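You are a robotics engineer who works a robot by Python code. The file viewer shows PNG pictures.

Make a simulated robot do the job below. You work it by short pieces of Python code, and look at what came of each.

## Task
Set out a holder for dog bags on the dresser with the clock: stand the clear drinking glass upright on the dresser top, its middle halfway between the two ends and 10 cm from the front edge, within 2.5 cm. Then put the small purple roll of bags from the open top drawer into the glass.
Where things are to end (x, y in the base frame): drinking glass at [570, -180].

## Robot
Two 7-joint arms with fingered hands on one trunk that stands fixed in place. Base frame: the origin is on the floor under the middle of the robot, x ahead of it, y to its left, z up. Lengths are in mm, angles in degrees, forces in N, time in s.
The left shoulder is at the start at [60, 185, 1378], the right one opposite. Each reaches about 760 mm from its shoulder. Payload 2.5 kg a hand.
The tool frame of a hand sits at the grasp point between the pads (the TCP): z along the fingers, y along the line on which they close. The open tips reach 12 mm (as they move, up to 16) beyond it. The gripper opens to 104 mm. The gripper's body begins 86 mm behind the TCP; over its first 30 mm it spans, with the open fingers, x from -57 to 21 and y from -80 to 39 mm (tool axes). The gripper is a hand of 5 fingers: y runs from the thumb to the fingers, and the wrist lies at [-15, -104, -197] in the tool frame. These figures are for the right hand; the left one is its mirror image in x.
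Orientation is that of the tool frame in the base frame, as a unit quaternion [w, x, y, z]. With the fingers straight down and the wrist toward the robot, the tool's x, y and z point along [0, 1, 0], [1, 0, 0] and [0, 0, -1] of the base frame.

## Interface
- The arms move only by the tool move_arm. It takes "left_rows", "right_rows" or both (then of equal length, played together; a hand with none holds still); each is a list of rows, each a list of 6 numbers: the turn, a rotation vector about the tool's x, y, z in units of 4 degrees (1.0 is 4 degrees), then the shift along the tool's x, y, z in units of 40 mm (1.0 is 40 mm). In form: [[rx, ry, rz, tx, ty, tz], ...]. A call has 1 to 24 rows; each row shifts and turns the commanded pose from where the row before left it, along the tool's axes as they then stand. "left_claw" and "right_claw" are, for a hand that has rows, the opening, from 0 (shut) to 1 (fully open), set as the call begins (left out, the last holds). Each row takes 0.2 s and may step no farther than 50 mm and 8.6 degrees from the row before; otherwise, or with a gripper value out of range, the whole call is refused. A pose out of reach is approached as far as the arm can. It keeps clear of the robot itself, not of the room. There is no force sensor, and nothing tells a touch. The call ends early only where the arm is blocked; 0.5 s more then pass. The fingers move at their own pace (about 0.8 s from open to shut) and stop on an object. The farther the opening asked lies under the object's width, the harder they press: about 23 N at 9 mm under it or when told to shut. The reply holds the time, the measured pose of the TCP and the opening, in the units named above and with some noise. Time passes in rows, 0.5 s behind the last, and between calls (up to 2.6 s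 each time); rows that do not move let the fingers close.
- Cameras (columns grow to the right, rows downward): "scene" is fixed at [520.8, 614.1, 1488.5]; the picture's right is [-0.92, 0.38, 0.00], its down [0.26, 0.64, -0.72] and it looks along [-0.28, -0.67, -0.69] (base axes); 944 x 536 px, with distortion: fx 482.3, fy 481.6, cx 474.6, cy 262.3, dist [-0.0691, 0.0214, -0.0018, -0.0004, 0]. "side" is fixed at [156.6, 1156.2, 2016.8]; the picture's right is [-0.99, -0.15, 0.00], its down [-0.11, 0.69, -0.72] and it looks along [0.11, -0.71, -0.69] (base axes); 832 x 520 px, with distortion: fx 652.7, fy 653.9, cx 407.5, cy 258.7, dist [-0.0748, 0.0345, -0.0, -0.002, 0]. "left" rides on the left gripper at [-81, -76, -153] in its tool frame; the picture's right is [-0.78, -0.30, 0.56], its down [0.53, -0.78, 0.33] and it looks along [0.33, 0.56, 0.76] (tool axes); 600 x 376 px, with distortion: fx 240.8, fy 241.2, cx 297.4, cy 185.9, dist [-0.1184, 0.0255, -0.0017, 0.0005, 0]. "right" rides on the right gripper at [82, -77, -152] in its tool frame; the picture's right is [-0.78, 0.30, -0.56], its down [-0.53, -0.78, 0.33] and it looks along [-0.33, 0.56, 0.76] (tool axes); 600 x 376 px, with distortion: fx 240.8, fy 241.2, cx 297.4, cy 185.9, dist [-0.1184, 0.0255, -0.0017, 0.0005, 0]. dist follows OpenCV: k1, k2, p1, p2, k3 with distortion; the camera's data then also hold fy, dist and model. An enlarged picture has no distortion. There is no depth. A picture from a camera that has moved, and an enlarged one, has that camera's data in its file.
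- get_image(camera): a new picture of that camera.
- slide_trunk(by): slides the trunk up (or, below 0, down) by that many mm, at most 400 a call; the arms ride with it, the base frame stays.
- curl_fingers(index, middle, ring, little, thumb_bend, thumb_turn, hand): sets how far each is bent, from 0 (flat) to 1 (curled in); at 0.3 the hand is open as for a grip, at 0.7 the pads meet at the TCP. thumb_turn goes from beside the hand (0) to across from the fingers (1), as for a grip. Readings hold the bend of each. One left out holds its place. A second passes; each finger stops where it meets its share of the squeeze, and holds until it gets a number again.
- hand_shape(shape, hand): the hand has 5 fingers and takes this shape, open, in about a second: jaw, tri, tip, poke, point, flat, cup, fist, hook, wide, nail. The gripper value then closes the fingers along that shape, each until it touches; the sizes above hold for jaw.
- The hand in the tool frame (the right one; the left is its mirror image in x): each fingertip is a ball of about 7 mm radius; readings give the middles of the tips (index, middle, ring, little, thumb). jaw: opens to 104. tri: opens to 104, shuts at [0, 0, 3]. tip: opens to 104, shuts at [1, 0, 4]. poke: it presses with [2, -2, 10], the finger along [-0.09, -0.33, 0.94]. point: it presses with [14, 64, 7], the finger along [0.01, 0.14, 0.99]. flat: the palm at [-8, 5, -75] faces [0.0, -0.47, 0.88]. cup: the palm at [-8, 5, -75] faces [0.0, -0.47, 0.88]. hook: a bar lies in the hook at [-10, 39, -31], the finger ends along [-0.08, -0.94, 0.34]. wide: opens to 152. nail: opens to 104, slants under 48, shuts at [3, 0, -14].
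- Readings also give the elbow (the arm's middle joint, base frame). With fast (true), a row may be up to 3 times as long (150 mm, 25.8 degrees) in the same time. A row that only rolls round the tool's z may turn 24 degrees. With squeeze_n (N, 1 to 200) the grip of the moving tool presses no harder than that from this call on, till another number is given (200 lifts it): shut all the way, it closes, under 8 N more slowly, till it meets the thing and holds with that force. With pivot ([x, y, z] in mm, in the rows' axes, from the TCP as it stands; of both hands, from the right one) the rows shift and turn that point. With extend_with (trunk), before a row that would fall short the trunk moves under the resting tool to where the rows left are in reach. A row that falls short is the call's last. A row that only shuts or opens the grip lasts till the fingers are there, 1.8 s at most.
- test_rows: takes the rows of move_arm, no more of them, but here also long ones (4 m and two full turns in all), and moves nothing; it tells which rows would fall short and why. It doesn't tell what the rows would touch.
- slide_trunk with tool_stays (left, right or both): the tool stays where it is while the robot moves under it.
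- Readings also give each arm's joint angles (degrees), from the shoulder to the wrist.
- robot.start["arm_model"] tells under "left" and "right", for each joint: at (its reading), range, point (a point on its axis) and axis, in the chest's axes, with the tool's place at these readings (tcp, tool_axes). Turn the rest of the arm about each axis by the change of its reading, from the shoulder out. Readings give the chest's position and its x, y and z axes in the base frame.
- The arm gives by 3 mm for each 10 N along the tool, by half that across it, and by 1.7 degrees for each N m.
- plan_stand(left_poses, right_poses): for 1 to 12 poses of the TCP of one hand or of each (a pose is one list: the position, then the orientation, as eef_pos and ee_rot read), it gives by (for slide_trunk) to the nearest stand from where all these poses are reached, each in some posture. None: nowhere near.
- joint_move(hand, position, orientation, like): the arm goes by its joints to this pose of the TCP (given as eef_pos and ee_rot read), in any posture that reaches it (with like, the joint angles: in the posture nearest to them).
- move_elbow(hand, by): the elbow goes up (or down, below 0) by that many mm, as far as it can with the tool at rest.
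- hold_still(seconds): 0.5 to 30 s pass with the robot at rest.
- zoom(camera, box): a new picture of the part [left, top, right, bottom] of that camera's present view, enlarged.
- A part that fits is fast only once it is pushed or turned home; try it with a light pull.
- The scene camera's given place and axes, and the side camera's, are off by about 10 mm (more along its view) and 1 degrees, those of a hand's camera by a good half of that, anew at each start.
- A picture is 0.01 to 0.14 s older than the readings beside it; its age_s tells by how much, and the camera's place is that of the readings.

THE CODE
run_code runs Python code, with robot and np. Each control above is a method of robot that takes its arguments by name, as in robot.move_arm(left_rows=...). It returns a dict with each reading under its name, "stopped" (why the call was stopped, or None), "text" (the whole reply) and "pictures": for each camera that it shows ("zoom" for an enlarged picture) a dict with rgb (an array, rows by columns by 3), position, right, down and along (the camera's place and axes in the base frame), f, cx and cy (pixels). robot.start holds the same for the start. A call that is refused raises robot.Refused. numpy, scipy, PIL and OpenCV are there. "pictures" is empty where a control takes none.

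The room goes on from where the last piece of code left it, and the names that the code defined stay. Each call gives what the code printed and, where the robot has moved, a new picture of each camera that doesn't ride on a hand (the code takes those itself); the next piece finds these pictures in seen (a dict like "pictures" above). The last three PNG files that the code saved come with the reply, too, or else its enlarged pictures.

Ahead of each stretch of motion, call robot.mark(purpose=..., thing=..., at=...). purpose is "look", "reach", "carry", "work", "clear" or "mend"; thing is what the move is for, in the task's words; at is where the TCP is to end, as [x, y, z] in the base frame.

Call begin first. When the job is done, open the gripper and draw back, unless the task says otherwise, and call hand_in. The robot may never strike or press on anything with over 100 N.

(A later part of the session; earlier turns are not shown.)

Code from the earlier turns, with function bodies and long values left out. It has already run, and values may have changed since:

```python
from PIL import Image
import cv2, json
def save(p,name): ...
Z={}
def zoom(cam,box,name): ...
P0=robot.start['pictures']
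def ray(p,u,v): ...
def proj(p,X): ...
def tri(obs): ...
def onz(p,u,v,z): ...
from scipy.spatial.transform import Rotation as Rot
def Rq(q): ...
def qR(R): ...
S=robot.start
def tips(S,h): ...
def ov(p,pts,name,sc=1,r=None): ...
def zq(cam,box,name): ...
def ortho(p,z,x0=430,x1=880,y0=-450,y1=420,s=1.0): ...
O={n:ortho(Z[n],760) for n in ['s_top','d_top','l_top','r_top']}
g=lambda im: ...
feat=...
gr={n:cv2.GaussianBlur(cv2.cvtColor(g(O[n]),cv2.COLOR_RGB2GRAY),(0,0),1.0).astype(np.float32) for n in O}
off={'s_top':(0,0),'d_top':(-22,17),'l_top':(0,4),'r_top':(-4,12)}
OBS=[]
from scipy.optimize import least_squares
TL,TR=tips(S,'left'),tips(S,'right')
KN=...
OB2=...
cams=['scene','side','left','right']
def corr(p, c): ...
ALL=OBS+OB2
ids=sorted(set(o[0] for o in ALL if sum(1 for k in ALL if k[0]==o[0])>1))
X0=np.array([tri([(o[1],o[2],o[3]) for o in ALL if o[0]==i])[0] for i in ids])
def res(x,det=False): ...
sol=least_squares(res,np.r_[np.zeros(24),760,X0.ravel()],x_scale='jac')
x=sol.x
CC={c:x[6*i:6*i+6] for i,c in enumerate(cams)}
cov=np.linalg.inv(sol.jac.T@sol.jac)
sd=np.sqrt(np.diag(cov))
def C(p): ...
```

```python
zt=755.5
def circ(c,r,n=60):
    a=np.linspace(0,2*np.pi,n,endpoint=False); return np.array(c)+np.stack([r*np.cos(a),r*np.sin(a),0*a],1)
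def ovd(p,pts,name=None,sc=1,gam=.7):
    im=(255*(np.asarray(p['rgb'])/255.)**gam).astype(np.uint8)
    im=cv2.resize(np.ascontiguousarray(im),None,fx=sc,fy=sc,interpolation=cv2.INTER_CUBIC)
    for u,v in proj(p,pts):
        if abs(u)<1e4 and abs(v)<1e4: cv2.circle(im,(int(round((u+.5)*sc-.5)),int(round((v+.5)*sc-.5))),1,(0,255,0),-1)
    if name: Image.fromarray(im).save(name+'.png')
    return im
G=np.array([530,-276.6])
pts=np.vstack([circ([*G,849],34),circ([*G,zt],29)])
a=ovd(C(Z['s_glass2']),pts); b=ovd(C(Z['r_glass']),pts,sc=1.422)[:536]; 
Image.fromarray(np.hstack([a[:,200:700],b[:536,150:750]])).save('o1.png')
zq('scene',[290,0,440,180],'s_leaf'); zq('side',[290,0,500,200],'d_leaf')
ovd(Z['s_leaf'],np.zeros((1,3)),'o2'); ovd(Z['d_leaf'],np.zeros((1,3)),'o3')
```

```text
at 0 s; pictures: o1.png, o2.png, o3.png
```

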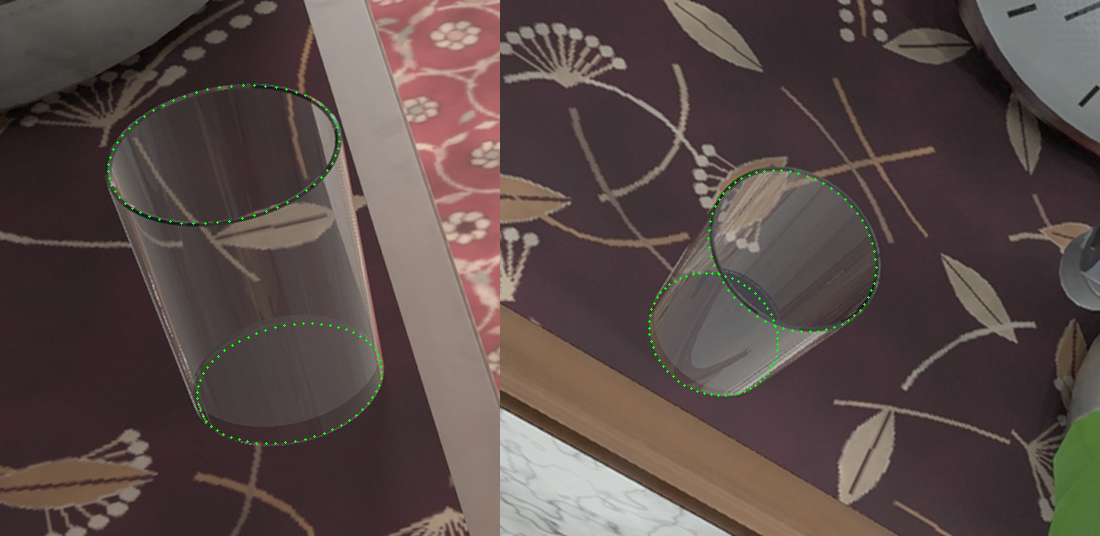

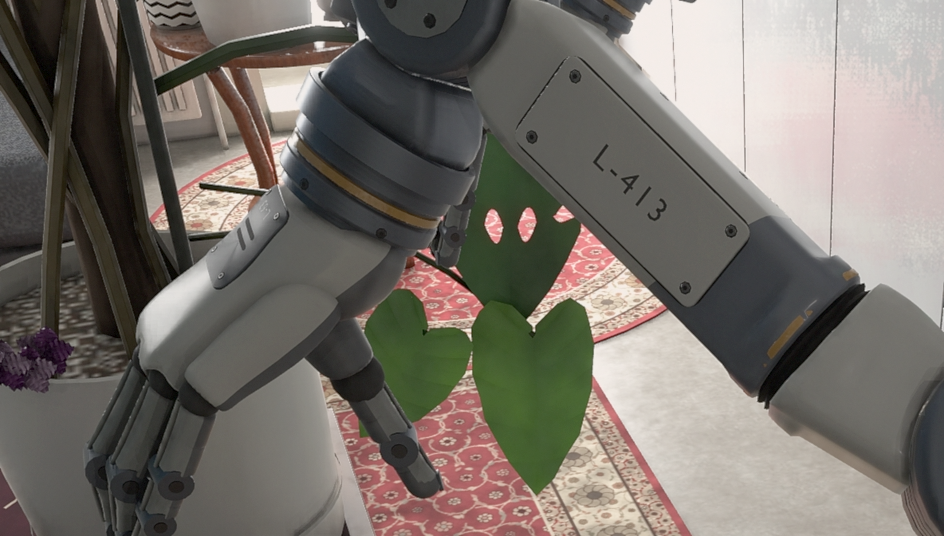

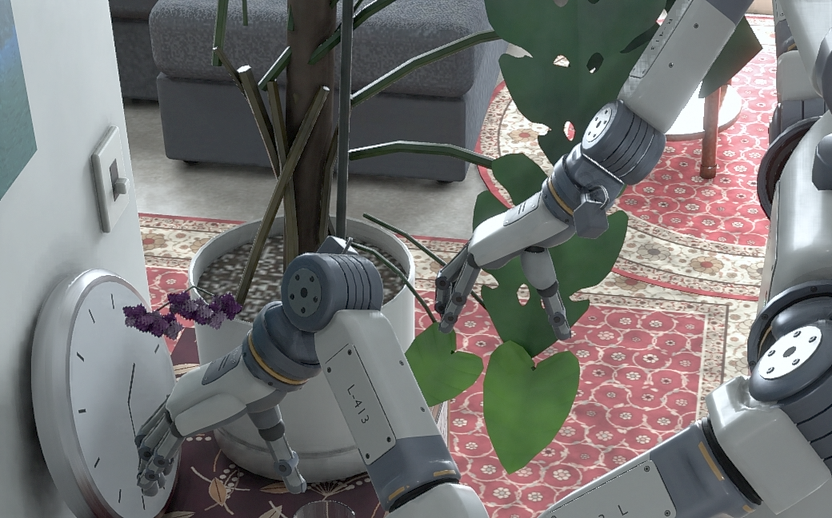

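```python
s,d=C(Z['s_leaf']),C(Z['d_leaf']); r0=C(P0['right']); l0=C(P0['left'])
print('big leaf tip',tri([(s,537,494),(d,511,473)]))
print('big leaf notch',tri([(s,532,335),(d,533,369)]))
print('small leaf notch',tri([(s,426,333),(d,453,351)]))
print('small leaf right',tri([(s,471,345),(d,483,366)]))
print('lavender',tri([(s,60,345),(d,232,305),(r0,364,118)]))
print('small leaf tip',tri([(s,360,437),(C(Z['r_f']),310,118)]))
for uv in [(130,205),(240,210),(380,188),(460,130)]: print('pot',onz(C(Z['s_glass']),*uv,zt))
# dresser front edge + left end
sd_,dd=C(Z['s_drawer']),C(Z['d_drawer'])
print('front',onz(sd_,218,0,zt),onz(sd_,398,535,zt),onz(C(Z['s_glass']),650,508,zt),onz(C(Z['r_glass']),0,215,zt),onz(dd,236,402,zt),onz(l0,281,347,zt))
print('far corner',onz(C(Z['s_hand']),588,150,zt))
print('drawer left wall top',tri([(sd_,701,376),(dd,526,421)]),tri([(sd_,696,367),(dd,527,416)]))
for z in (690,695,700): print(z,onz(sd_,387,502,z),onz(sd_,696,367,z),onz(dd,245,378,z),onz(dd,527,416,z))
zq('scene',[480,425,560,495],'s_p'); zq('side',[375,400,445,460],'d_p')
ovd(Z['s_p'],np.zeros((1,3)),'o2'); ovd(Z['d_p'],np.zeros((1,3)),'o3')
```

```text
big leaf tip (array([ 336.7, -407.4,  840.1]), [0.8, 0.8])
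big leaf notch (array([ 318.8, -429.9,  970.4]), [0.5, 0.5])
small leaf notch (array([ 404.6, -402.2, 1001.2]), [1.5, 1.5])
small leaf right (array([ 371.8, -406.4,  983.2]), [1.1, 1.1])
lavender (array([ 651.3, -404.5, 1035.1]), [1.7, 1.2, 1.7])
small leaf tip (array([ 471.3, -368.6,  945. ]), [1.5, 1.5])
pot [ 738.2 -505.7  755.5]
pot [ 666.9 -471.5  755.5]
pot [ 572.6 -461.8  755.5]
pot [ 508.4 -513.3  755.5]
front [469.4  14.9 755.5] [468.2 410.6 755.5] [465.1 -86.8 755.5] [ 458.7 -155.6  755.5] [462.3 433.  755.5] [472.2 413.8 755.5]
far corner [ 468.9 -773.3  755.5]
drawer left wall top (array([248.3, 379. , 693.4]), [1.8, 1.8]) (array([248. , 372.6, 691. ]), [1.2, 1.2])
690 [463.5 373.4 690. ] [248.4 373.3 690. ] [476.2 373.8 690. ] [247.4 370.8 690. ]
695 [463.8 374.9 695. ] [250.2 374.8 695. ] [475.  376.8 695. ] [247.1 373.7 695. ]
700 [464.2 376.4 700. ] [251.9 376.3 700. ] [473.8 379.7 700. ] [246.8 376.6 700. ]
at 0 s; pictures: o2.png, o3.png
```

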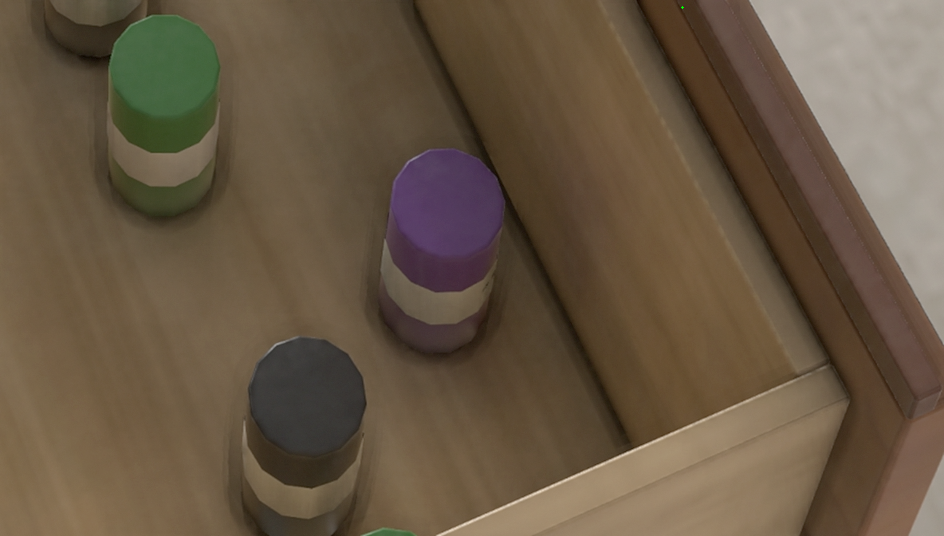

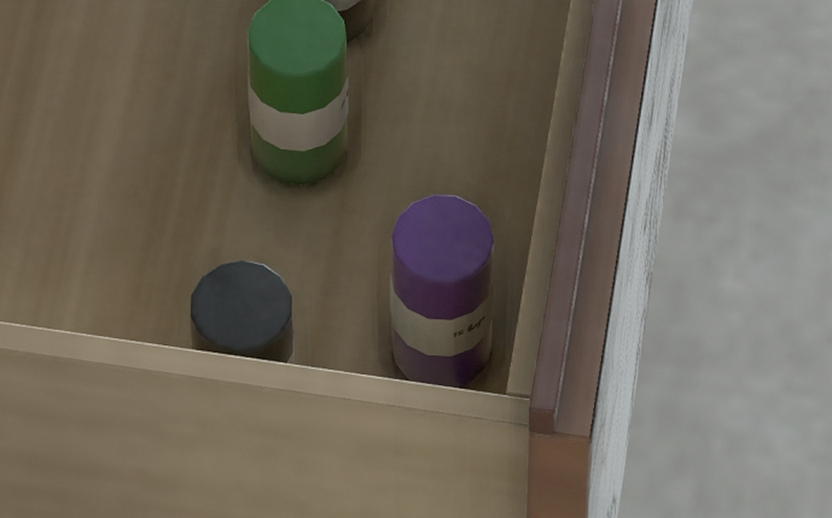

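```python
sp,dp=C(Z['s_p']),C(Z['d_p'])
PT=tri([(sp,447.5,203),(dp,443,239)]);print('purple top',PT)
print('green top',tri([(sp,165,66),(dp,297.5,35)]),'black top',tri([(sp,307,397),(dp,241,306)]))
print('wall inner corner',tri([(sp,795,377),(dp,507,394)]),'outer',tri([(sp,847,400),(dp,530,424)]), 'panel',tri([(sp,909,418),(dp,530,432)]))
PT=PT[0]
for h in (56,):
    pts=np.vstack([circ(PT,15,30),circ(PT-[0,0,h],15,30)])
    a=ovd(sp,pts)[:518,250:700];b=ovd(dp,pts)[:518,250:700]
Image.fromarray(np.hstack([a,b])).save('o1.png')
for z in (530,535,540): print('floor edge',onz(sp,415,5,z),onz(sp,630,445,z))
print('hidden green',onz(sd_,541,438,594))
zq('side',[480,20,720,260],'d_trunk'); ovd(Z['d_trunk'],np.zeros((1,3)),'o2')
zq('right',[0,70,140,310],'r_dr'); ovd(Z['r_dr'],np.zeros((1,3)),'o3',sc=1.5)
```

```text
purple top (array([286.2, 270.8, 593.2]), [0.2, 0.2])
green top (array([340. , 208.8, 593. ]), [0.1, 0.1]) black top (array([340.3, 302.1, 593.4]), [0.3, 0.3])
wall inner corner (array([254.5, 370.3, 683.8]), [0.4, 0.4]) outer (array([247.1, 379.9, 686.7]), [0.5, 0.5]) panel (array([245.1, 395.5, 710.6]), [0.0, 0.0])
floor edge [252.9 190.7 530. ] [253.4 324.  530. ]
floor edge [254.3 192.9 535. ] [254.8 325.5 535. ]
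floor edge [255.7 195.1 540. ] [256.2 327.  540. ]
hidden green [342.1 346.9 594. ]
at 0 s; pictures: o1.png, o2.png, o3.png
```

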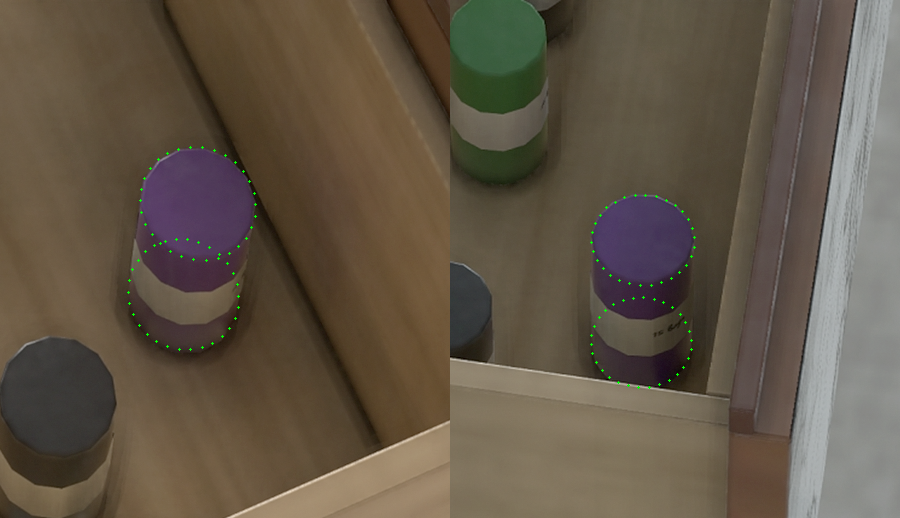

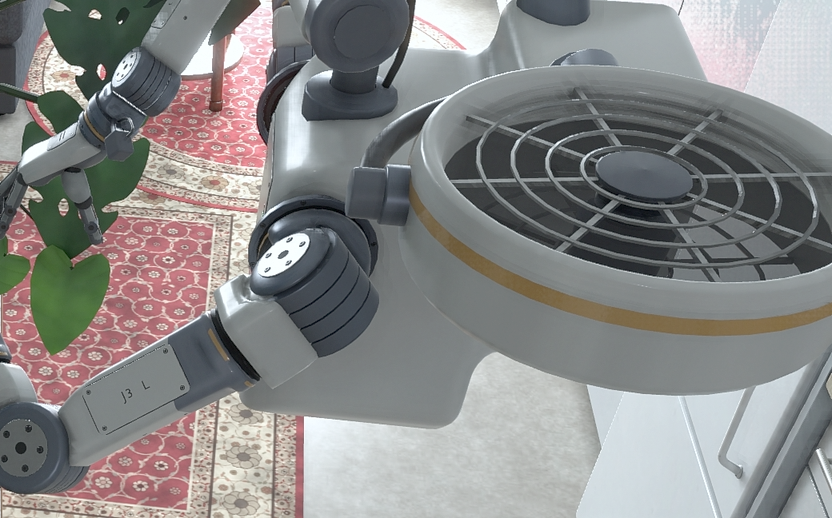

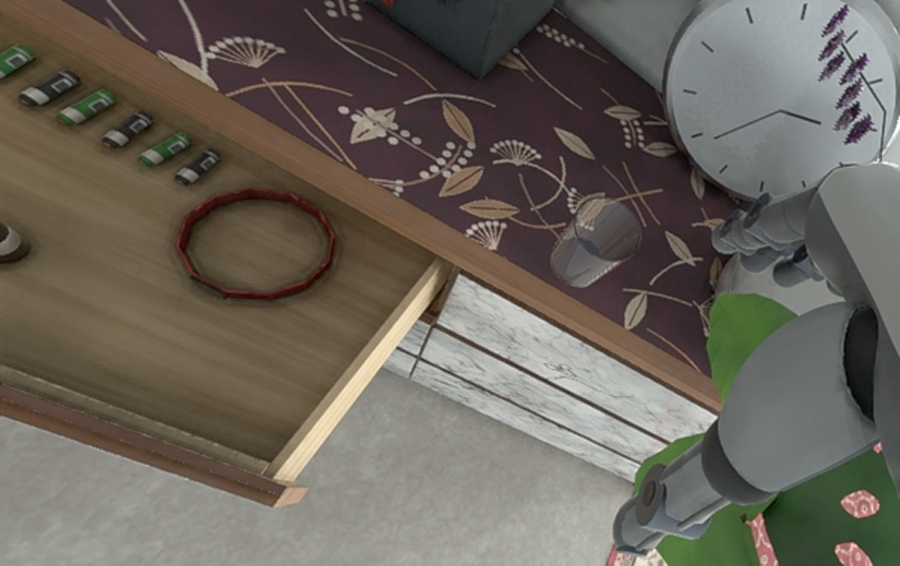

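```python
rf=C(Z['r_f'])
print('monstera holes',tri([(s,493,225),(rf,429,292)]),tri([(s,527,224),(rf,424,339)]),tri([(s,493,225),(d,523,293),(rf,429,292)]))
print('monstera tip',tri([(s,527,316),(d,532,356)]),'stem end',tri([(s,355,32),(d,470,158)]))
R0=np.array([[0,1,0],[1,0,0],[0,0,-1.]]).T
def Rz(a): return Rot.from_euler('z',a,degrees=True).as_matrix()
def Ry(a): return Rot.from_euler('y',a,degrees=True).as_matrix()
def Rx(a): return Rot.from_euler('x',a,degrees=True).as_matrix()
def pose(p,R): return [float(v) for v in list(p)+qR(R)]
Rpick=Ry(18)@Rz(-90)@R0; print(Rpick.round(2))
Rput=Rz(90)@Rpick
rp=[pose([530,-277,822],R0),pose([570,-180,822],R0),pose([570,-180,900],R0)]
lp=[pose([286,271,583],Rpick),pose([300,271,800],Rpick),pose([570,-180,855],Rput),pose([570,-180,930],Rput)]
print(robot.plan_stand(right_poses=rp)['text'])
print(robot.plan_stand(left_poses=lp)['text'])
print(robot.plan_stand(left_poses=lp[:2])['text'])
print(robot.plan_stand(left_poses=lp[2:])['text'])
r=robot.test_rows(right_rows=[[0,0,5,1,0,0],[0,0,0,0,2,0]]); print(r)
```

```text
monstera holes (array([ 335.2, -443.5, 1056.2]), [0.7, 0.7]) (array([ 308.2, -450. , 1050.6]), [1.0, 1.0]) (array([ 335.2, -443.6, 1056.7]), [1.1, 0.9, 0.5])
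monstera tip (array([ 320.7, -431. ,  986.3]), [0.6, 0.6]) stem end (array([ 403. , -496.3, 1183. ]), [0.0, 0.0])
[[ 0.95  0.   -0.31]
 [ 0.   -1.    0.  ]
 [-0.31 -0.   -0.95]]
by: -300.0
by: -300.0
by: -400.0
by: -300.0
{'stopped': None, 'text': 'right hand would fall short: row 1 (row 1: joint 4 at its end (1 is at the shoulder); short by 14.0 mm and 7.0 degrees; another posture of the arm reaches the last pose; with extend_with the robot looks for a place from which the rows are in reach)\nright fingertips at the last pose, as now bent (base frame): [[468.0, -298.0, 1105.0], [463.0, -314.0, 1104.0], [457.0, -330.0, 1108.0], [450.0, -344.0, 1127.0], [356.0, -264.0, 1106.0]]', 'right hand would fall short': 'row 1 (row 1: joint 4 at its end (1 is at the shoulder); short by 14.0 mm and 7.0 degrees; another posture of the arm reaches the last pose; with extend_with the robot looks for a place from which the rows are in reach)', 'right fingertips at the last pose, as now bent (base frame)': [[468.0, -298.0, 1105.0], [463.0, -314.0, 1104.0], [457.0, -330.0, 1108.0], [450.0, -344.0, 1127.0], [356.0, -264.0, 1106.0]], 'pictures': {}}
at 0 s; pictures: scene, side
```

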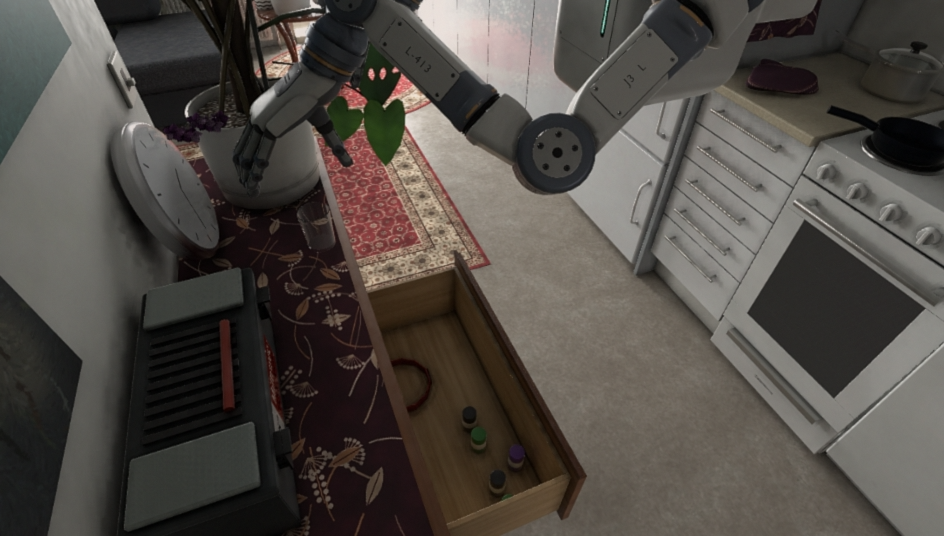

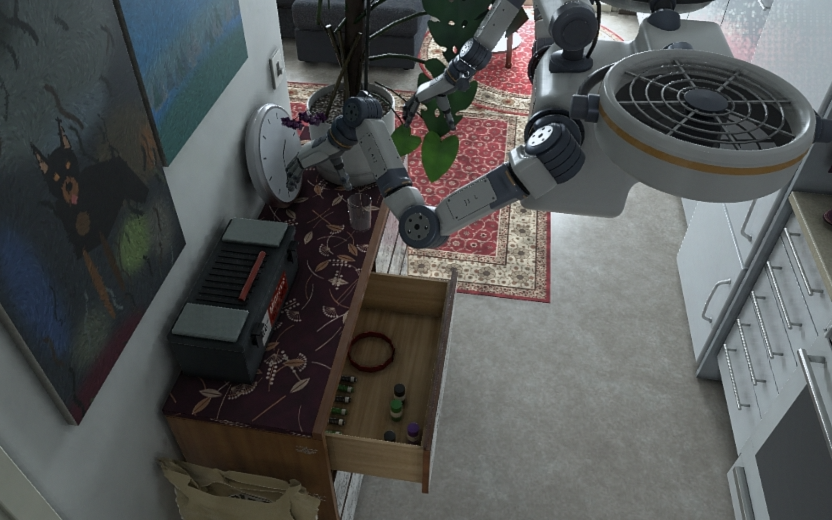

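```python
AM=robot.start['arm_model']
def fk(h,q,cz):
    m=AM[h]; R=np.eye(3); t=np.zeros(3); P=[]
    for i in range(7):
        p=np.array(m['point'][i]); a=np.array(m['axis'][i]); a=a/np.linalg.norm(a)
        P.append(R@p+t+[0,0,cz])
        Ri=Rot.from_rotvec(a*np.radians(q[i]-m['at'][i])).as_matrix()
        t=R@(p-Ri@p)+t; R=R@Ri
    return R@np.array(m['tcp'])+t+[0,0,cz],R@np.array(m['tool_axes']).T,np.array(P)
def ik(h,p,R,cz,q0,w=0.02):
    lo,hi=np.array(AM[h]['range']).T
    def f(q):
        pp,RR,_=fk(h,q,cz)
        return np.r_[pp-p,200*Rot.from_matrix(RR@R.T).as_rotvec(),w*(q-q0)]
    so=least_squares(f,np.clip(q0,lo+1,hi-1),bounds=(lo,hi)); return so.x,np.linalg.norm(so.fun[:6])
print('trunk corner',tri([(C(P0['scene']),585,92),(C(P0['side']),523,208)]))
qr=np.array(S['right_joint angles']);ql=np.array(S['left_joint angles'])
for cz in (1078,1048,1020):
    print('cz',cz)
    q=qr
    for p in ([450,-280,950],[530,-277,900],[530,-277,822],[570,-180,822],[570,-180,900]):
        q,e=ik('right',np.array(p),R0,cz,q); print(' R',p,q.round(0),round(e,1),fk('right',q,cz)[2][3].round(0))
    q=ql
    for p,R in (([400,200,850],Rz(45)@Rpick),([300,271,760],Rpick),([286,271,585],Rpick),([300,271,800],Rpick),([440,50,930],Rz(45)@Rpick),([570,-180,930],Rput),([570,-180,850],Rput)):
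        q,e=ik('left',np.array(p),R,cz,q); print(' L',p,q.round(0),round(e,1),fk('left',q,cz)[2][3].round(0))
```

```text
trunk corner (array([  97.6,   43.8, 1163.2]), [19.6, 19.6])
cz 1078
 R [450, -280, 950] [-16. 125.  12. 116.  91. -40.  46.] 0.0 [ 122. -403. 1226.]
 R [530, -277, 900] [-41. 136.  21.  97.  95. -29.  45.] 0.0 [ 205. -368. 1215.]
 R [530, -277, 822] [-56. 134.  25.  96.  72. -24.  63.] 0.0 [ 231. -372. 1173.]
 R [570, -180, 822] [-66. 147.  39.  89.  72. -33.  71.] 3.3 [ 280. -321. 1159.]
 R [570, -180, 900] [-58. 145.  44.  89.  85. -42.  58.] 0.0 [ 261. -329. 1188.]
 L [400, 200, 850] [  24.   30.    8.  106.   70. -107.  -17.] 0.0 [173. 323. 874.]
 L [300, 271, 760] [  12.   43.    1.   94.   85. -115.  -67.] 0.0 [120. 369. 888.]
 L [286, 271, 585] [ 11.  34. -10.  63.  72. -95. -95.] 0.0 [121. 333. 860.]
 L [300, 271, 800] [  15.   48.   -0.   97.   94. -115.  -61.] 0.0 [125. 386. 909.]
 L [440, 50, 930] [  47.   15.  -15.  103.   61. -107.    6.] 0.0 [266. 250. 915.]
 L [570, -180, 930] [ 72. -22. -38.  49.  16. -78.  53.] 0.0 [ 298.   71. 1017.]
 L [570, -180, 850] [ 63. -21. -43.  48.  13. -69.  54.] 0.0 [286.  76. 977.]
cz 1048
 R [450, -280, 950] [-13. 124.  16. 114.  96. -47.  41.] 0.0 [ 114. -406. 1194.]
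 R [530, -277, 900] [-38. 134.  24.  96.  99. -35.  39.] 0.0 [ 195. -372. 1189.]
 R [530, -277, 822] [-50. 135.  23.  97.  81. -26.  55.] 0.0 [ 221. -372. 1160.]
 R [570, -180, 822] [-62. 147.  40.  89.  78. -35.  66.] 0.0 [ 274. -321. 1143.]
 R [570, -180, 900] [-54. 145.  45.  88.  90. -45.  53.] 0.0 [ 254. -329. 1170.]
 L [400, 200, 850] [  29.   30.    8.  106.   72. -112.  -13.] 0.0 [189. 323. 854.]
 L [300, 271, 760] [  14.   47.   -0.   96.   92. -115.  -62.] 0.0 [124. 382. 874.]
 L [286, 271, 585] [  9.  38. -11.  72.  77. -96. -89.] 0.0 [112. 350. 840.]
 L [300, 271, 800] [  18.   53.   -3.   99.  100. -114.  -57.] 0.0 [130. 400. 899.]
 L [440, 50, 930] [  54.   19.  -19.  102.   67. -106.   10.] 0.0 [279. 266. 911.]
 L [570, -180, 930] [ 79. -21. -43.  47.  24. -79.  55.] 0.0 [ 305.   75. 1014.]
 L [570, -180, 850] [ 68. -19. -48.  49.  20. -72.  57.] 0.0 [297.  83. 967.]
cz 1020
 R [450, -280, 950] [-12. 124.  20. 112. 101. -52.  38.] 0.0 [ 111. -406. 1168.]
 R [530, -277, 900] [-36. 134.  27.  95. 103. -39.  35.] 0.0 [ 188. -374. 1166.]
 R [530, -277, 822] [-45. 134.  23.  97.  88. -29.  49.] 0.0 [ 211. -372. 1144.]
 R [570, -180, 822] [-58. 147.  40.  89.  84. -37.  61.] 0.0 [ 266. -321. 1130.]
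 R [570, -180, 900] [-51. 145.  46.  87.  95. -47.  49.] 0.0 [ 248. -327. 1154.]
 L [400, 200, 850] [  34.   31.    8.  106.   74. -115.  -10.] 0.0 [205. 325. 839.]
 L [300, 271, 760] [  17.   51.   -1.   99.   97. -115.  -58.] 0.0 [128. 393. 861.]
 L [286, 271, 585] [  8.  43. -12.  78.  81. -97. -84.] 0.0 [107. 365. 823.]
 L [300, 271, 800] [  22.   57.   -5.  100.  106. -114.  -53.] 0.0 [134. 410. 889.]
 L [440, 50, 930] [  60.   21.  -22.  100.   72. -105.   14.] 0.0 [290. 277. 910.]
 L [570, -180, 930] [ 85. -20. -46.  44.  31. -80.  56.] 0.0 [ 308.   77. 1012.]
 L [570, -180, 850] [ 74. -18. -52.  49.  27. -74.  59.] 0.0 [306.  88. 961.]
at 0 s; pictures: none, as the robot has not moved
```

```python
def scan(h,p,R,cz,n=40,seed=0):
    rng=np.random.default_rng(seed); lo,hi=np.array(AM[h]['range']).T; out=[]
    for k in range(n):
        q0=np.array([rng.uniform(-50,120),rng.uniform(0,130),rng.uniform(-100,100),80,rng.uniform(-60,130),-60,rng.uniform(-120,120)])
        q,e=ik(h,np.array(p,float),R,cz,q0)
        if e<1 and q[5]<0: out.append((q,np.minimum(q-lo,hi-q).min(),fk(h,q,cz)[2][3]))
    out.sort(key=lambda o:o[2][2]); return out
for cz in (1078,):
  for p,R in (([286,271,585],Rpick),([300,271,780],Rpick),([570,-180,850],Rput),([570,-180,850],Rz(-15)@Rput)):
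    print(cz,p); last=-1e9
    for q,m,el in scan('left',p,R,cz):
        if el[2]-last>25: print('   ',q.round(0),round(m),el.round(0)); last=el[2]
```

```text
1078 [286, 271, 585]
    [  17.    7.   35.   63.   19. -115. -115.] 0 [152. 231. 828.]
    [ 10.  31.  -6.  63.  67. -97. -96.] 18 [120. 324. 854.]
    [ 16.  45. -33.  63.  91. -83. -93.] 32 [131. 367. 891.]
    [ 29.  52. -61.  63. 110. -72. -95.] 43 [154. 388. 925.]
1078 [300, 271, 780]
    [  13.   46.    0.   96.   90. -115.  -64.] 0 [123. 378. 899.]
    [ 17.  61. -17.  96. 103. -99. -66.] 16 [118. 418. 952.]
    [ 23.  67. -28.  96. 109. -93. -68.] 22 [121. 429. 978.]
    [ 34.  72. -46.  96. 115. -86. -70.] 29 [ 126.  438. 1006.]
    [ 57.  76. -75.  96. 122. -80. -74.] 35 [ 134.  442. 1037.]
    [-66. 111.  34.  96. 142. -66. -86.] 0 [ 165.  433. 1107.]
1078 [570, -180, 850]
    [ 61. -23. -37.  48.   7. -70.  51.] 0 [280.  68. 972.]
    [ 73. -14. -69.  48.  37. -64.  67.] 9 [ 309.  103. 1011.]
    [ 81. -12. -86.  48.  52. -58.  74.] 11 [ 317.  110. 1041.]
    [  93.  -13. -110.   48.   75.  -47.   81.] 10 [ 318.  104. 1086.]
1078 [570, -180, 850]
    [ 61. -23. -28.  44.  15. -66.  29.] 0 [283.  71. 977.]
    [ 74. -12. -66.  44.  48. -57.  45.] 11 [ 312.  111. 1013.]
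    [  90.  -11. -105.   44.   85.  -42.   54.] 12 [ 322.  116. 1075.]
at 0 s; pictures: none, as the robot has not moved
```

```python
robot.mark(purpose='reach',thing='drinking glass',at=[530,-277,824])
r=robot.slide_trunk(by=-200); print(r['text'])
r=robot.hand_shape(shape='tri',hand='right'); print(r['text']); L=r
```

```text
time_s: 3.0
left_eef_pos: [528.6, 45.5, 952.0]
left_ee_rot: [0.0, 0.707, 0.707, 0.0]
left_finger_gap: 103.2
left_shape: jaw
left_bend: [0.3, 0.3, 0.3, 0.3, 0.3, 0.97]
left_fingertips: [[-5.5, 57.6, 2.3], [10.2, 59.0, 4.5], [28.5, 60.0, -0.6], [42.7, 57.7, -19.3], [1.2, -58.7, 2.3]]
left_joint angles: [50.3, 12.3, -41.5, 95.3, 18.1, -97.0, 42.0]
left_elbow: [275.5, 229.2, 1022.9]
right_eef_pos: [335.6, -297.5, 910.2]
right_ee_rot: [0.001, 0.707, 0.707, 0.0]
right_finger_gap: 103.2
right_shape: jaw
right_bend: [0.3, 0.3, 0.3, 0.3, 0.3, 0.97]
right_fingertips: [[5.5, 58.1, 3.3], [-11.2, 59.5, 3.9], [-28.0, 59.4, 0.0], [-42.5, 57.6, -19.1], [0.2, -58.8, 1.8]]
right_joint angles: [-9.2, 119.1, -29.0, 138.4, 20.9, -30.1, 97.4]
right_elbow: [97.8, -426.2, 1298.0]
trunk travel left (down, up): [-573.0, 367.0]
chest position: [-0.6, -0.4, 1179.0]
chest axes: [[1.0, 0.0, 0.0], [0.0, 1.0, 0.0], [0.0, 0.0, 1.0]]
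time_s: 3.9
left_eef_pos: [528.6, 45.8, 952.0]
left_ee_rot: [0.0, 0.707, 0.707, 0.0]
left_finger_gap: 103.2
left_shape: jaw
left_bend: [0.3, 0.3, 0.3, 0.3, 0.3, 0.97]
left_fingertips: [[-5.5, 57.6, 2.3], [10.2, 59.0, 4.5], [28.5, 60.0, -0.6], [42.7, 57.7, -19.3], [1.2, -58.7, 2.3]]
left_joint angles: [50.3, 12.4, -41.5, 95.2, 18.1, -97.0, 42.0]
left_elbow: [275.5, 229.2, 1022.9]
right_eef_pos: [335.6, -297.5, 909.9]
right_ee_rot: [0.001, 0.708, 0.706, 0.0]
right_finger_gap: 102.2
right_shape: tri
right_bend: [0.31, 0.3, 0.94, 0.93, 0.3, 0.97]
right_fingertips: [[8.7, 58.2, 2.9], [-9.1, 59.1, 3.7], [-25.1, -6.4, -52.2], [-36.7, -8.6, -56.9], [-0.5, -60.4, 2.5]]
right_joint angles: [-9.2, 119.1, -29.0, 138.4, 20.9, -30.1, 97.4]
right_elbow: [95.3, -424.4, 1295.3]
trunk travel left (down, up): [-573.0, 367.0]
chest position: [-0.6, -0.4, 1178.9]
chest axes: [[1.0, 0.0, 0.0], [0.0, 1.0, 0.0], [0.0, 0.0, 1.0]]
at 4 s; pictures: scene, side
```

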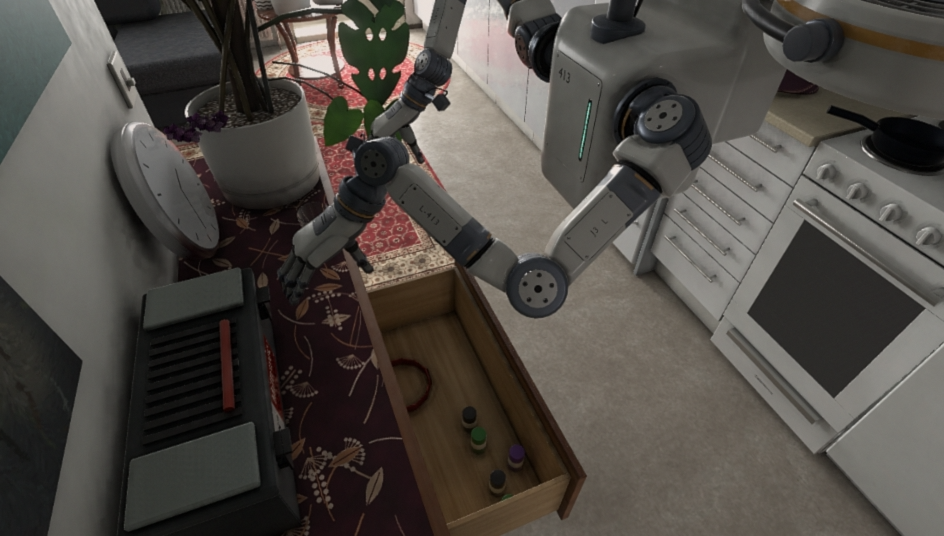

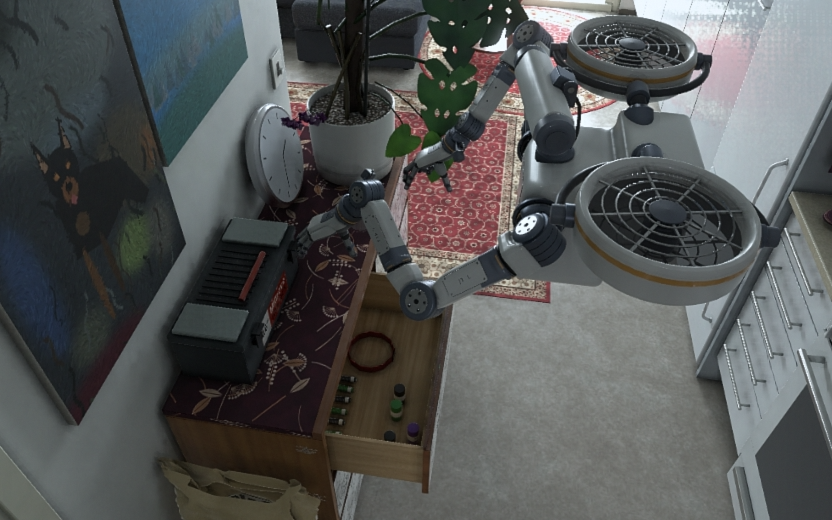

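```python
zq('side',[395,130,475,200],'d_h2'); zq('right',[220,130,360,340],'r_f2')
p=np.array(L['right_eef_pos']);R=Rq(L['right_ee_rot'])
pts=np.vstack([tips(L,'right')]+[p+R@np.array([-26,y,z]) for y in (-10,0,10,20,30) for z in (-10,-20,-30)])
ovd(C(Z['d_h2']),pts,'o1',sc=1.5); ovd(C(Z['r_f2']),pts,'o2',sc=2)
```

```text
at 4 s; pictures: o1.png, o2.png
```

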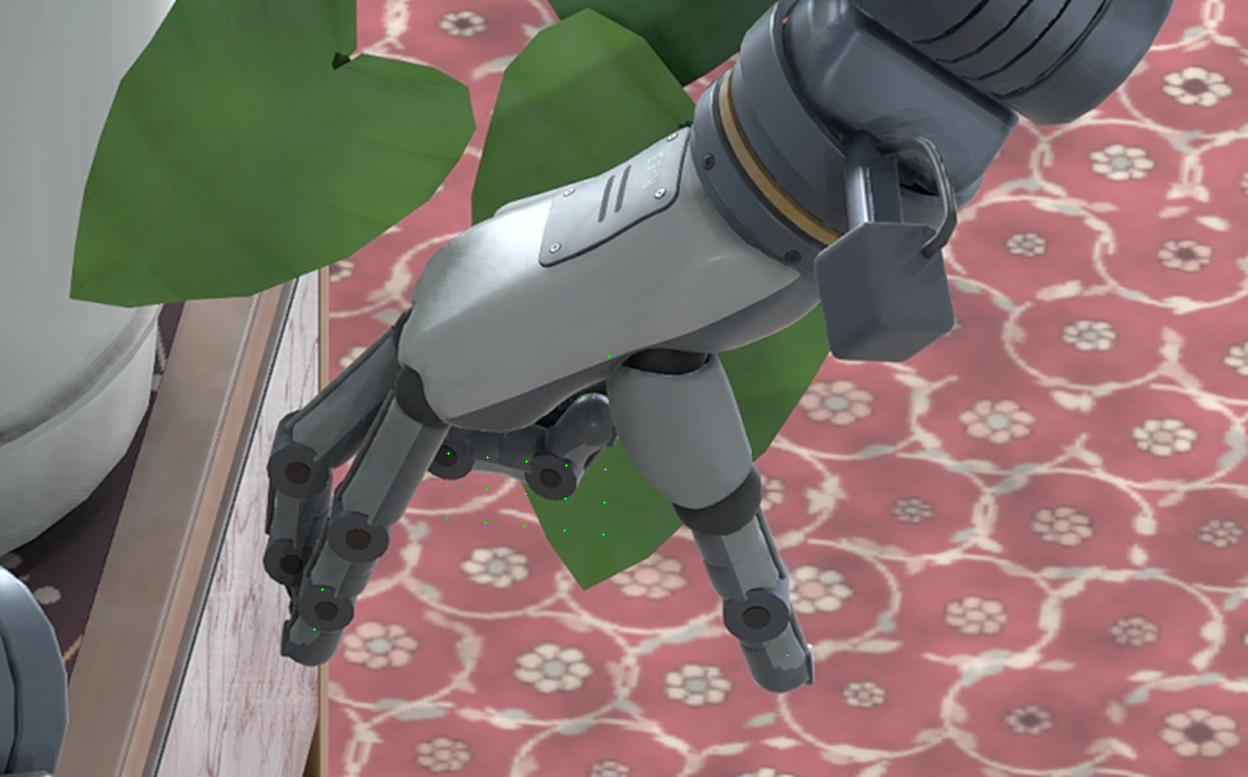

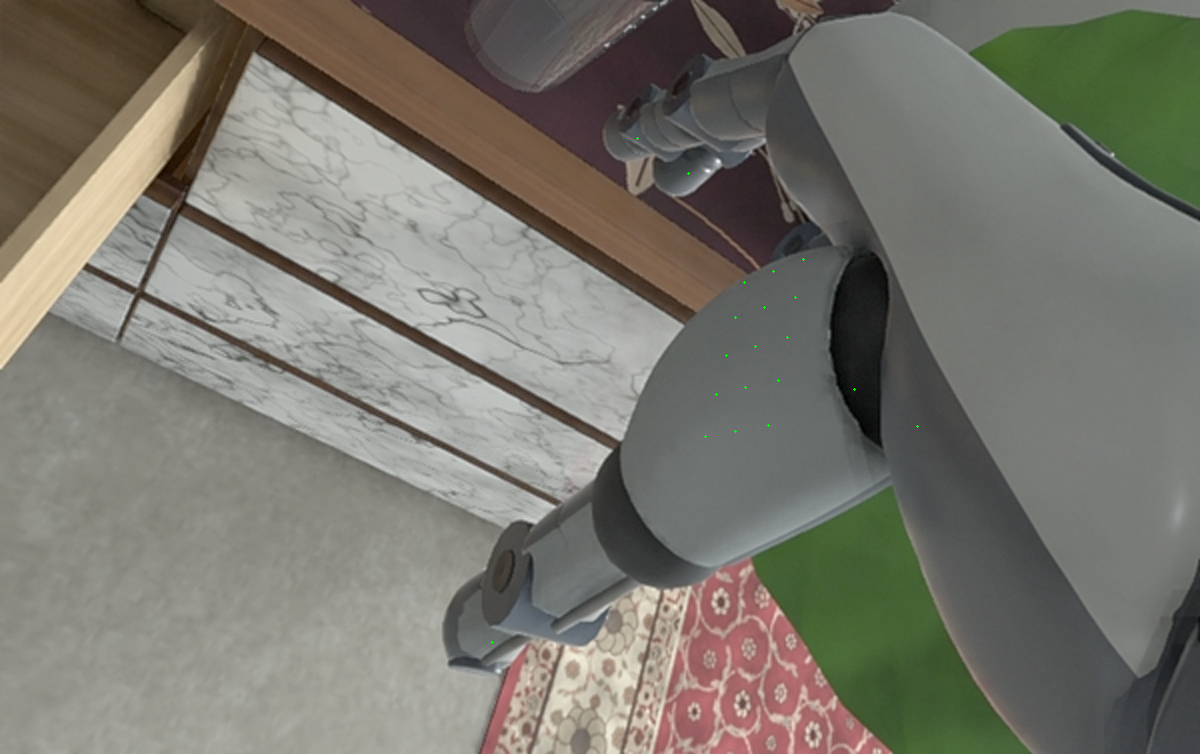

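```python
CMD={'left':(np.array([529.0,45.5,952.0]),R0.copy()),'right':(np.array([336.0,-297.2,909.5]),R0.copy())}
from scipy.spatial.transform import Slerp
from scipy.interpolate import PchipInterpolator
def path(start,wps,n,ease=0.25):
    W=[start]+[(np.array(p,float),R) for p,R in wps]
    seg=[max(np.linalg.norm(b[0]-a[0]),5.0*np.degrees(Rot.from_matrix(a[1].T@b[1]).magnitude()),1e-3) for a,b in zip(W,W[1:])]
    sarr=np.r_[0,np.cumsum(seg)]; sarr/=sarr[-1]
    fp=PchipInterpolator(sarr,np.array([w[0] for w in W])); fr=Slerp(sarr,Rot.from_matrix([w[1] for w in W]))
    t=(np.arange(n)+.5)/n; v=np.minimum(1,np.minimum(t,1-t)/ease+.15); ss=np.clip(np.cumsum(v)/v.sum(),0,1)
    return [(fp(x),fr(x).as_matrix()) for x in ss]
def rows(start,poses):
    out=[];p,R=start
    for p2,R2 in poses:
        out.append([float(v) for v in np.r_[np.degrees(Rot.from_matrix(R.T@R2).as_rotvec())/4,R.T@(p2-p)/40]]);p,R=p2,R2
    a=np.array(out); assert np.linalg.norm(a[:,:3],axis=1).max()<2.14 and np.linalg.norm(a[:,3:],axis=1).max()<1.245,(np.linalg.norm(a[:,:3],axis=1).max(),np.linalg.norm(a[:,3:],axis=1).max())
    return out
def show(r):
    print('t',r['time_s'],'stopped',r['stopped'],'chest',r['chest position'])
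    for h in('left','right'):
        p=np.array(r[h+'_eef_pos']);R=Rq(r[h+'_ee_rot'])
        print(h,p,'err',(p-CMD[h][0]).round(1),np.degrees(Rot.from_matrix(R@CMD[h][1].T).as_rotvec()).round(1),'gap',r[h+'_finger_gap'],'q',r[h+'_joint angles'],'elbow',r[h+'_elbow'])
        print('   tips',r[h+'_fingertips'])
def go(test=False,**kw):
    global L
    a={};new={}
    for h in('left','right'):
        ps=kw.pop(h,None)
        if ps is not None: a[h+'_rows']=rows(CMD[h],ps); new[h]=ps[-1]
    if test: print(robot.test_rows(**a)['text']); return
    L=robot.move_arm(**a,**kw); CMD.update(new); show(L); return L
Rg=Rz(-10)@R0
Rpick=Ry(15)@Rz(-90)@R0
pr=path(CMD['right'],[([470,-279,897],Rg),([530,-276.6,872],Rg)],16)
pl=path(CMD['left'],[([315,271,850],Rpick)],16)
go(test=True,right=pr,left=pl)
go(test=True,right=pr+path(pr[-1],[([530,-276.6,836],Rg)],2)+path((np.array([530,-276.6,836]),Rg),[([570,-180,836],Rg)],4))
zq('scene',[300,0,470,130],'s_l2'); zq('side',[390,0,560,130],'d_l2')
ovd(Z['s_l2'],np.zeros((1,3)),'o1'); ovd(Z['d_l2'],np.zeros((1,3)),'o2')
```

```text
every row is in reach
left fingertips at the last pose, as now bent (base frame): [[309.0, 213.0, 849.0], [325.0, 212.0, 844.0], [342.0, 211.0, 843.0], [362.0, 214.0, 857.0], [315.0, 330.0, 848.0]]
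right fingertips at the last pose, as now bent (base frame): [[589.0, -278.0, 868.0], [587.0, -295.0, 867.0], [519.0, -299.0, 924.0], [515.0, -311.0, 928.0], [471.0, -266.0, 869.0]]
every row is in reach
right fingertips at the last pose, as now bent (base frame): [[629.0, -182.0, 832.0], [627.0, -199.0, 831.0], [559.0, -203.0, 888.0], [555.0, -214.0, 892.0], [511.0, -169.0, 833.0]]
at 4 s; pictures: scene, side, o1.png, o2.png
```

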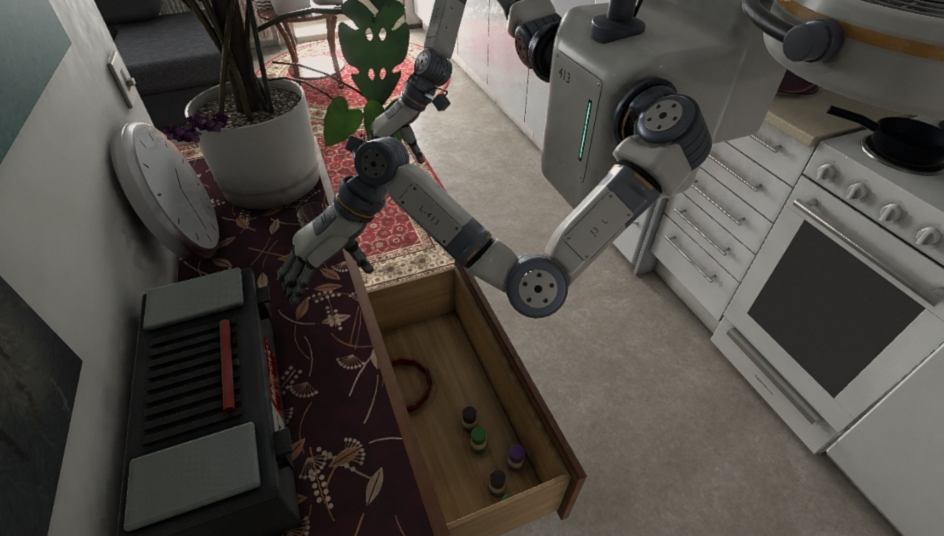

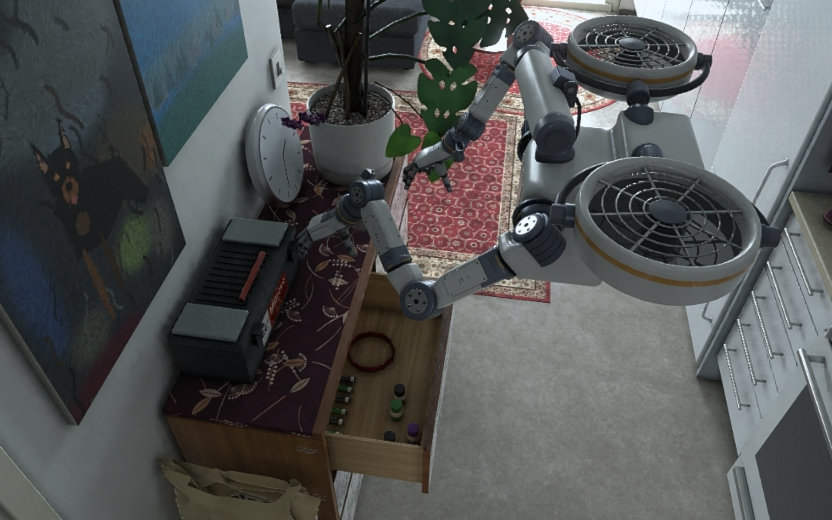

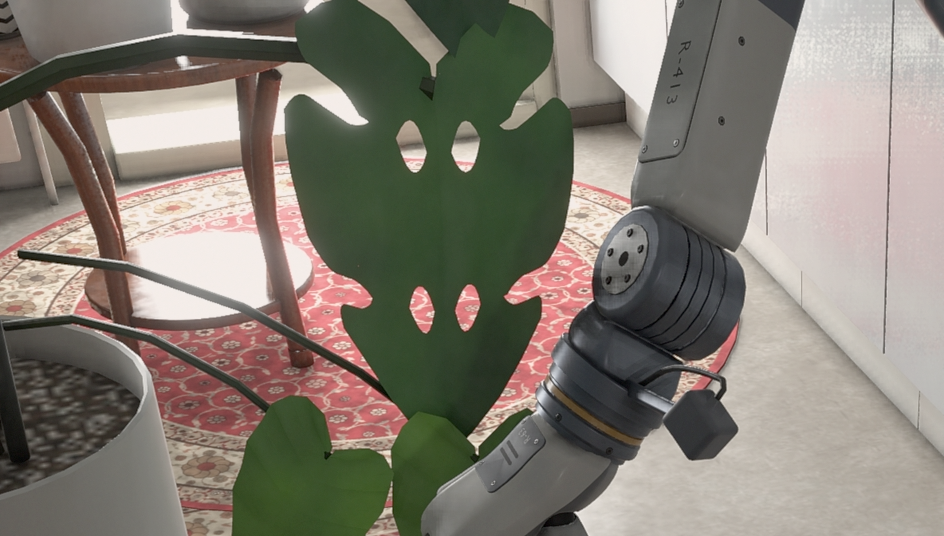

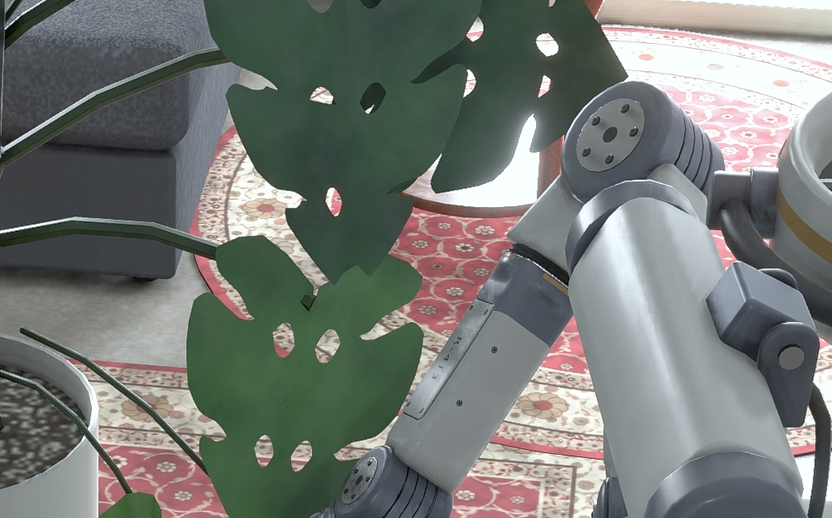

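```python
robot.mark(purpose='reach',thing='drinking glass',at=[530,-277,836])
go(right=pr,left=pl)
zq('scene',[260,140,380,265],'s_g3'); zq('right',[170,110,370,340],'r_g3')
pts=np.vstack([circ([*G,849],34.3),circ([*G,zt],29),tips(L,'right')])
ovd(C(Z['s_g3']),pts,'o1'); ovd(C(Z['r_g3']),pts,'o2',sc=2)
li=robot.get_image(camera='left')['pictures']['left']; li['cam']='left'; Z['l1']=li
ovd(C(li),np.vstack([circ(PT,15,12)]),'o3',sc=2)
```

```text
t 7.5 stopped None chest [-0.6, 0.4, 1177.0]
left [314.9 270.2 850.3] err [-0.1 -0.8  0.3] [-0.1  0.1 -0.1] gap 103.2 q [16.3, 56.4, -17.0, 91.5, 97.5, -97.6, -70.6] elbow [122.8, 406.8, 1040.4]
   tips [[-5.5, 57.6, 2.3], [10.2, 59.0, 4.5], [28.5, 60.0, -0.6], [42.7, 57.7, -19.3], [1.2, -58.7, 2.3]]
right [ 531.  -275.6  870.2] err [ 1.   1.  -1.8] [0.  0.2 0. ] gap 102.2 q [-64.0, 141.1, 22.6, 93.6, 52.9, -25.8, 95.0] elbow [261.1, -346.3, 1256.1]
   tips [[8.7, 58.2, 2.9], [-9.1, 59.1, 3.7], [-25.1, -6.5, -55.5], [-35.8, -8.7, -61.5], [-0.5, -60.4, 2.5]]
at 8 s; pictures: scene, side, o1.png, o2.png, o3.png
```

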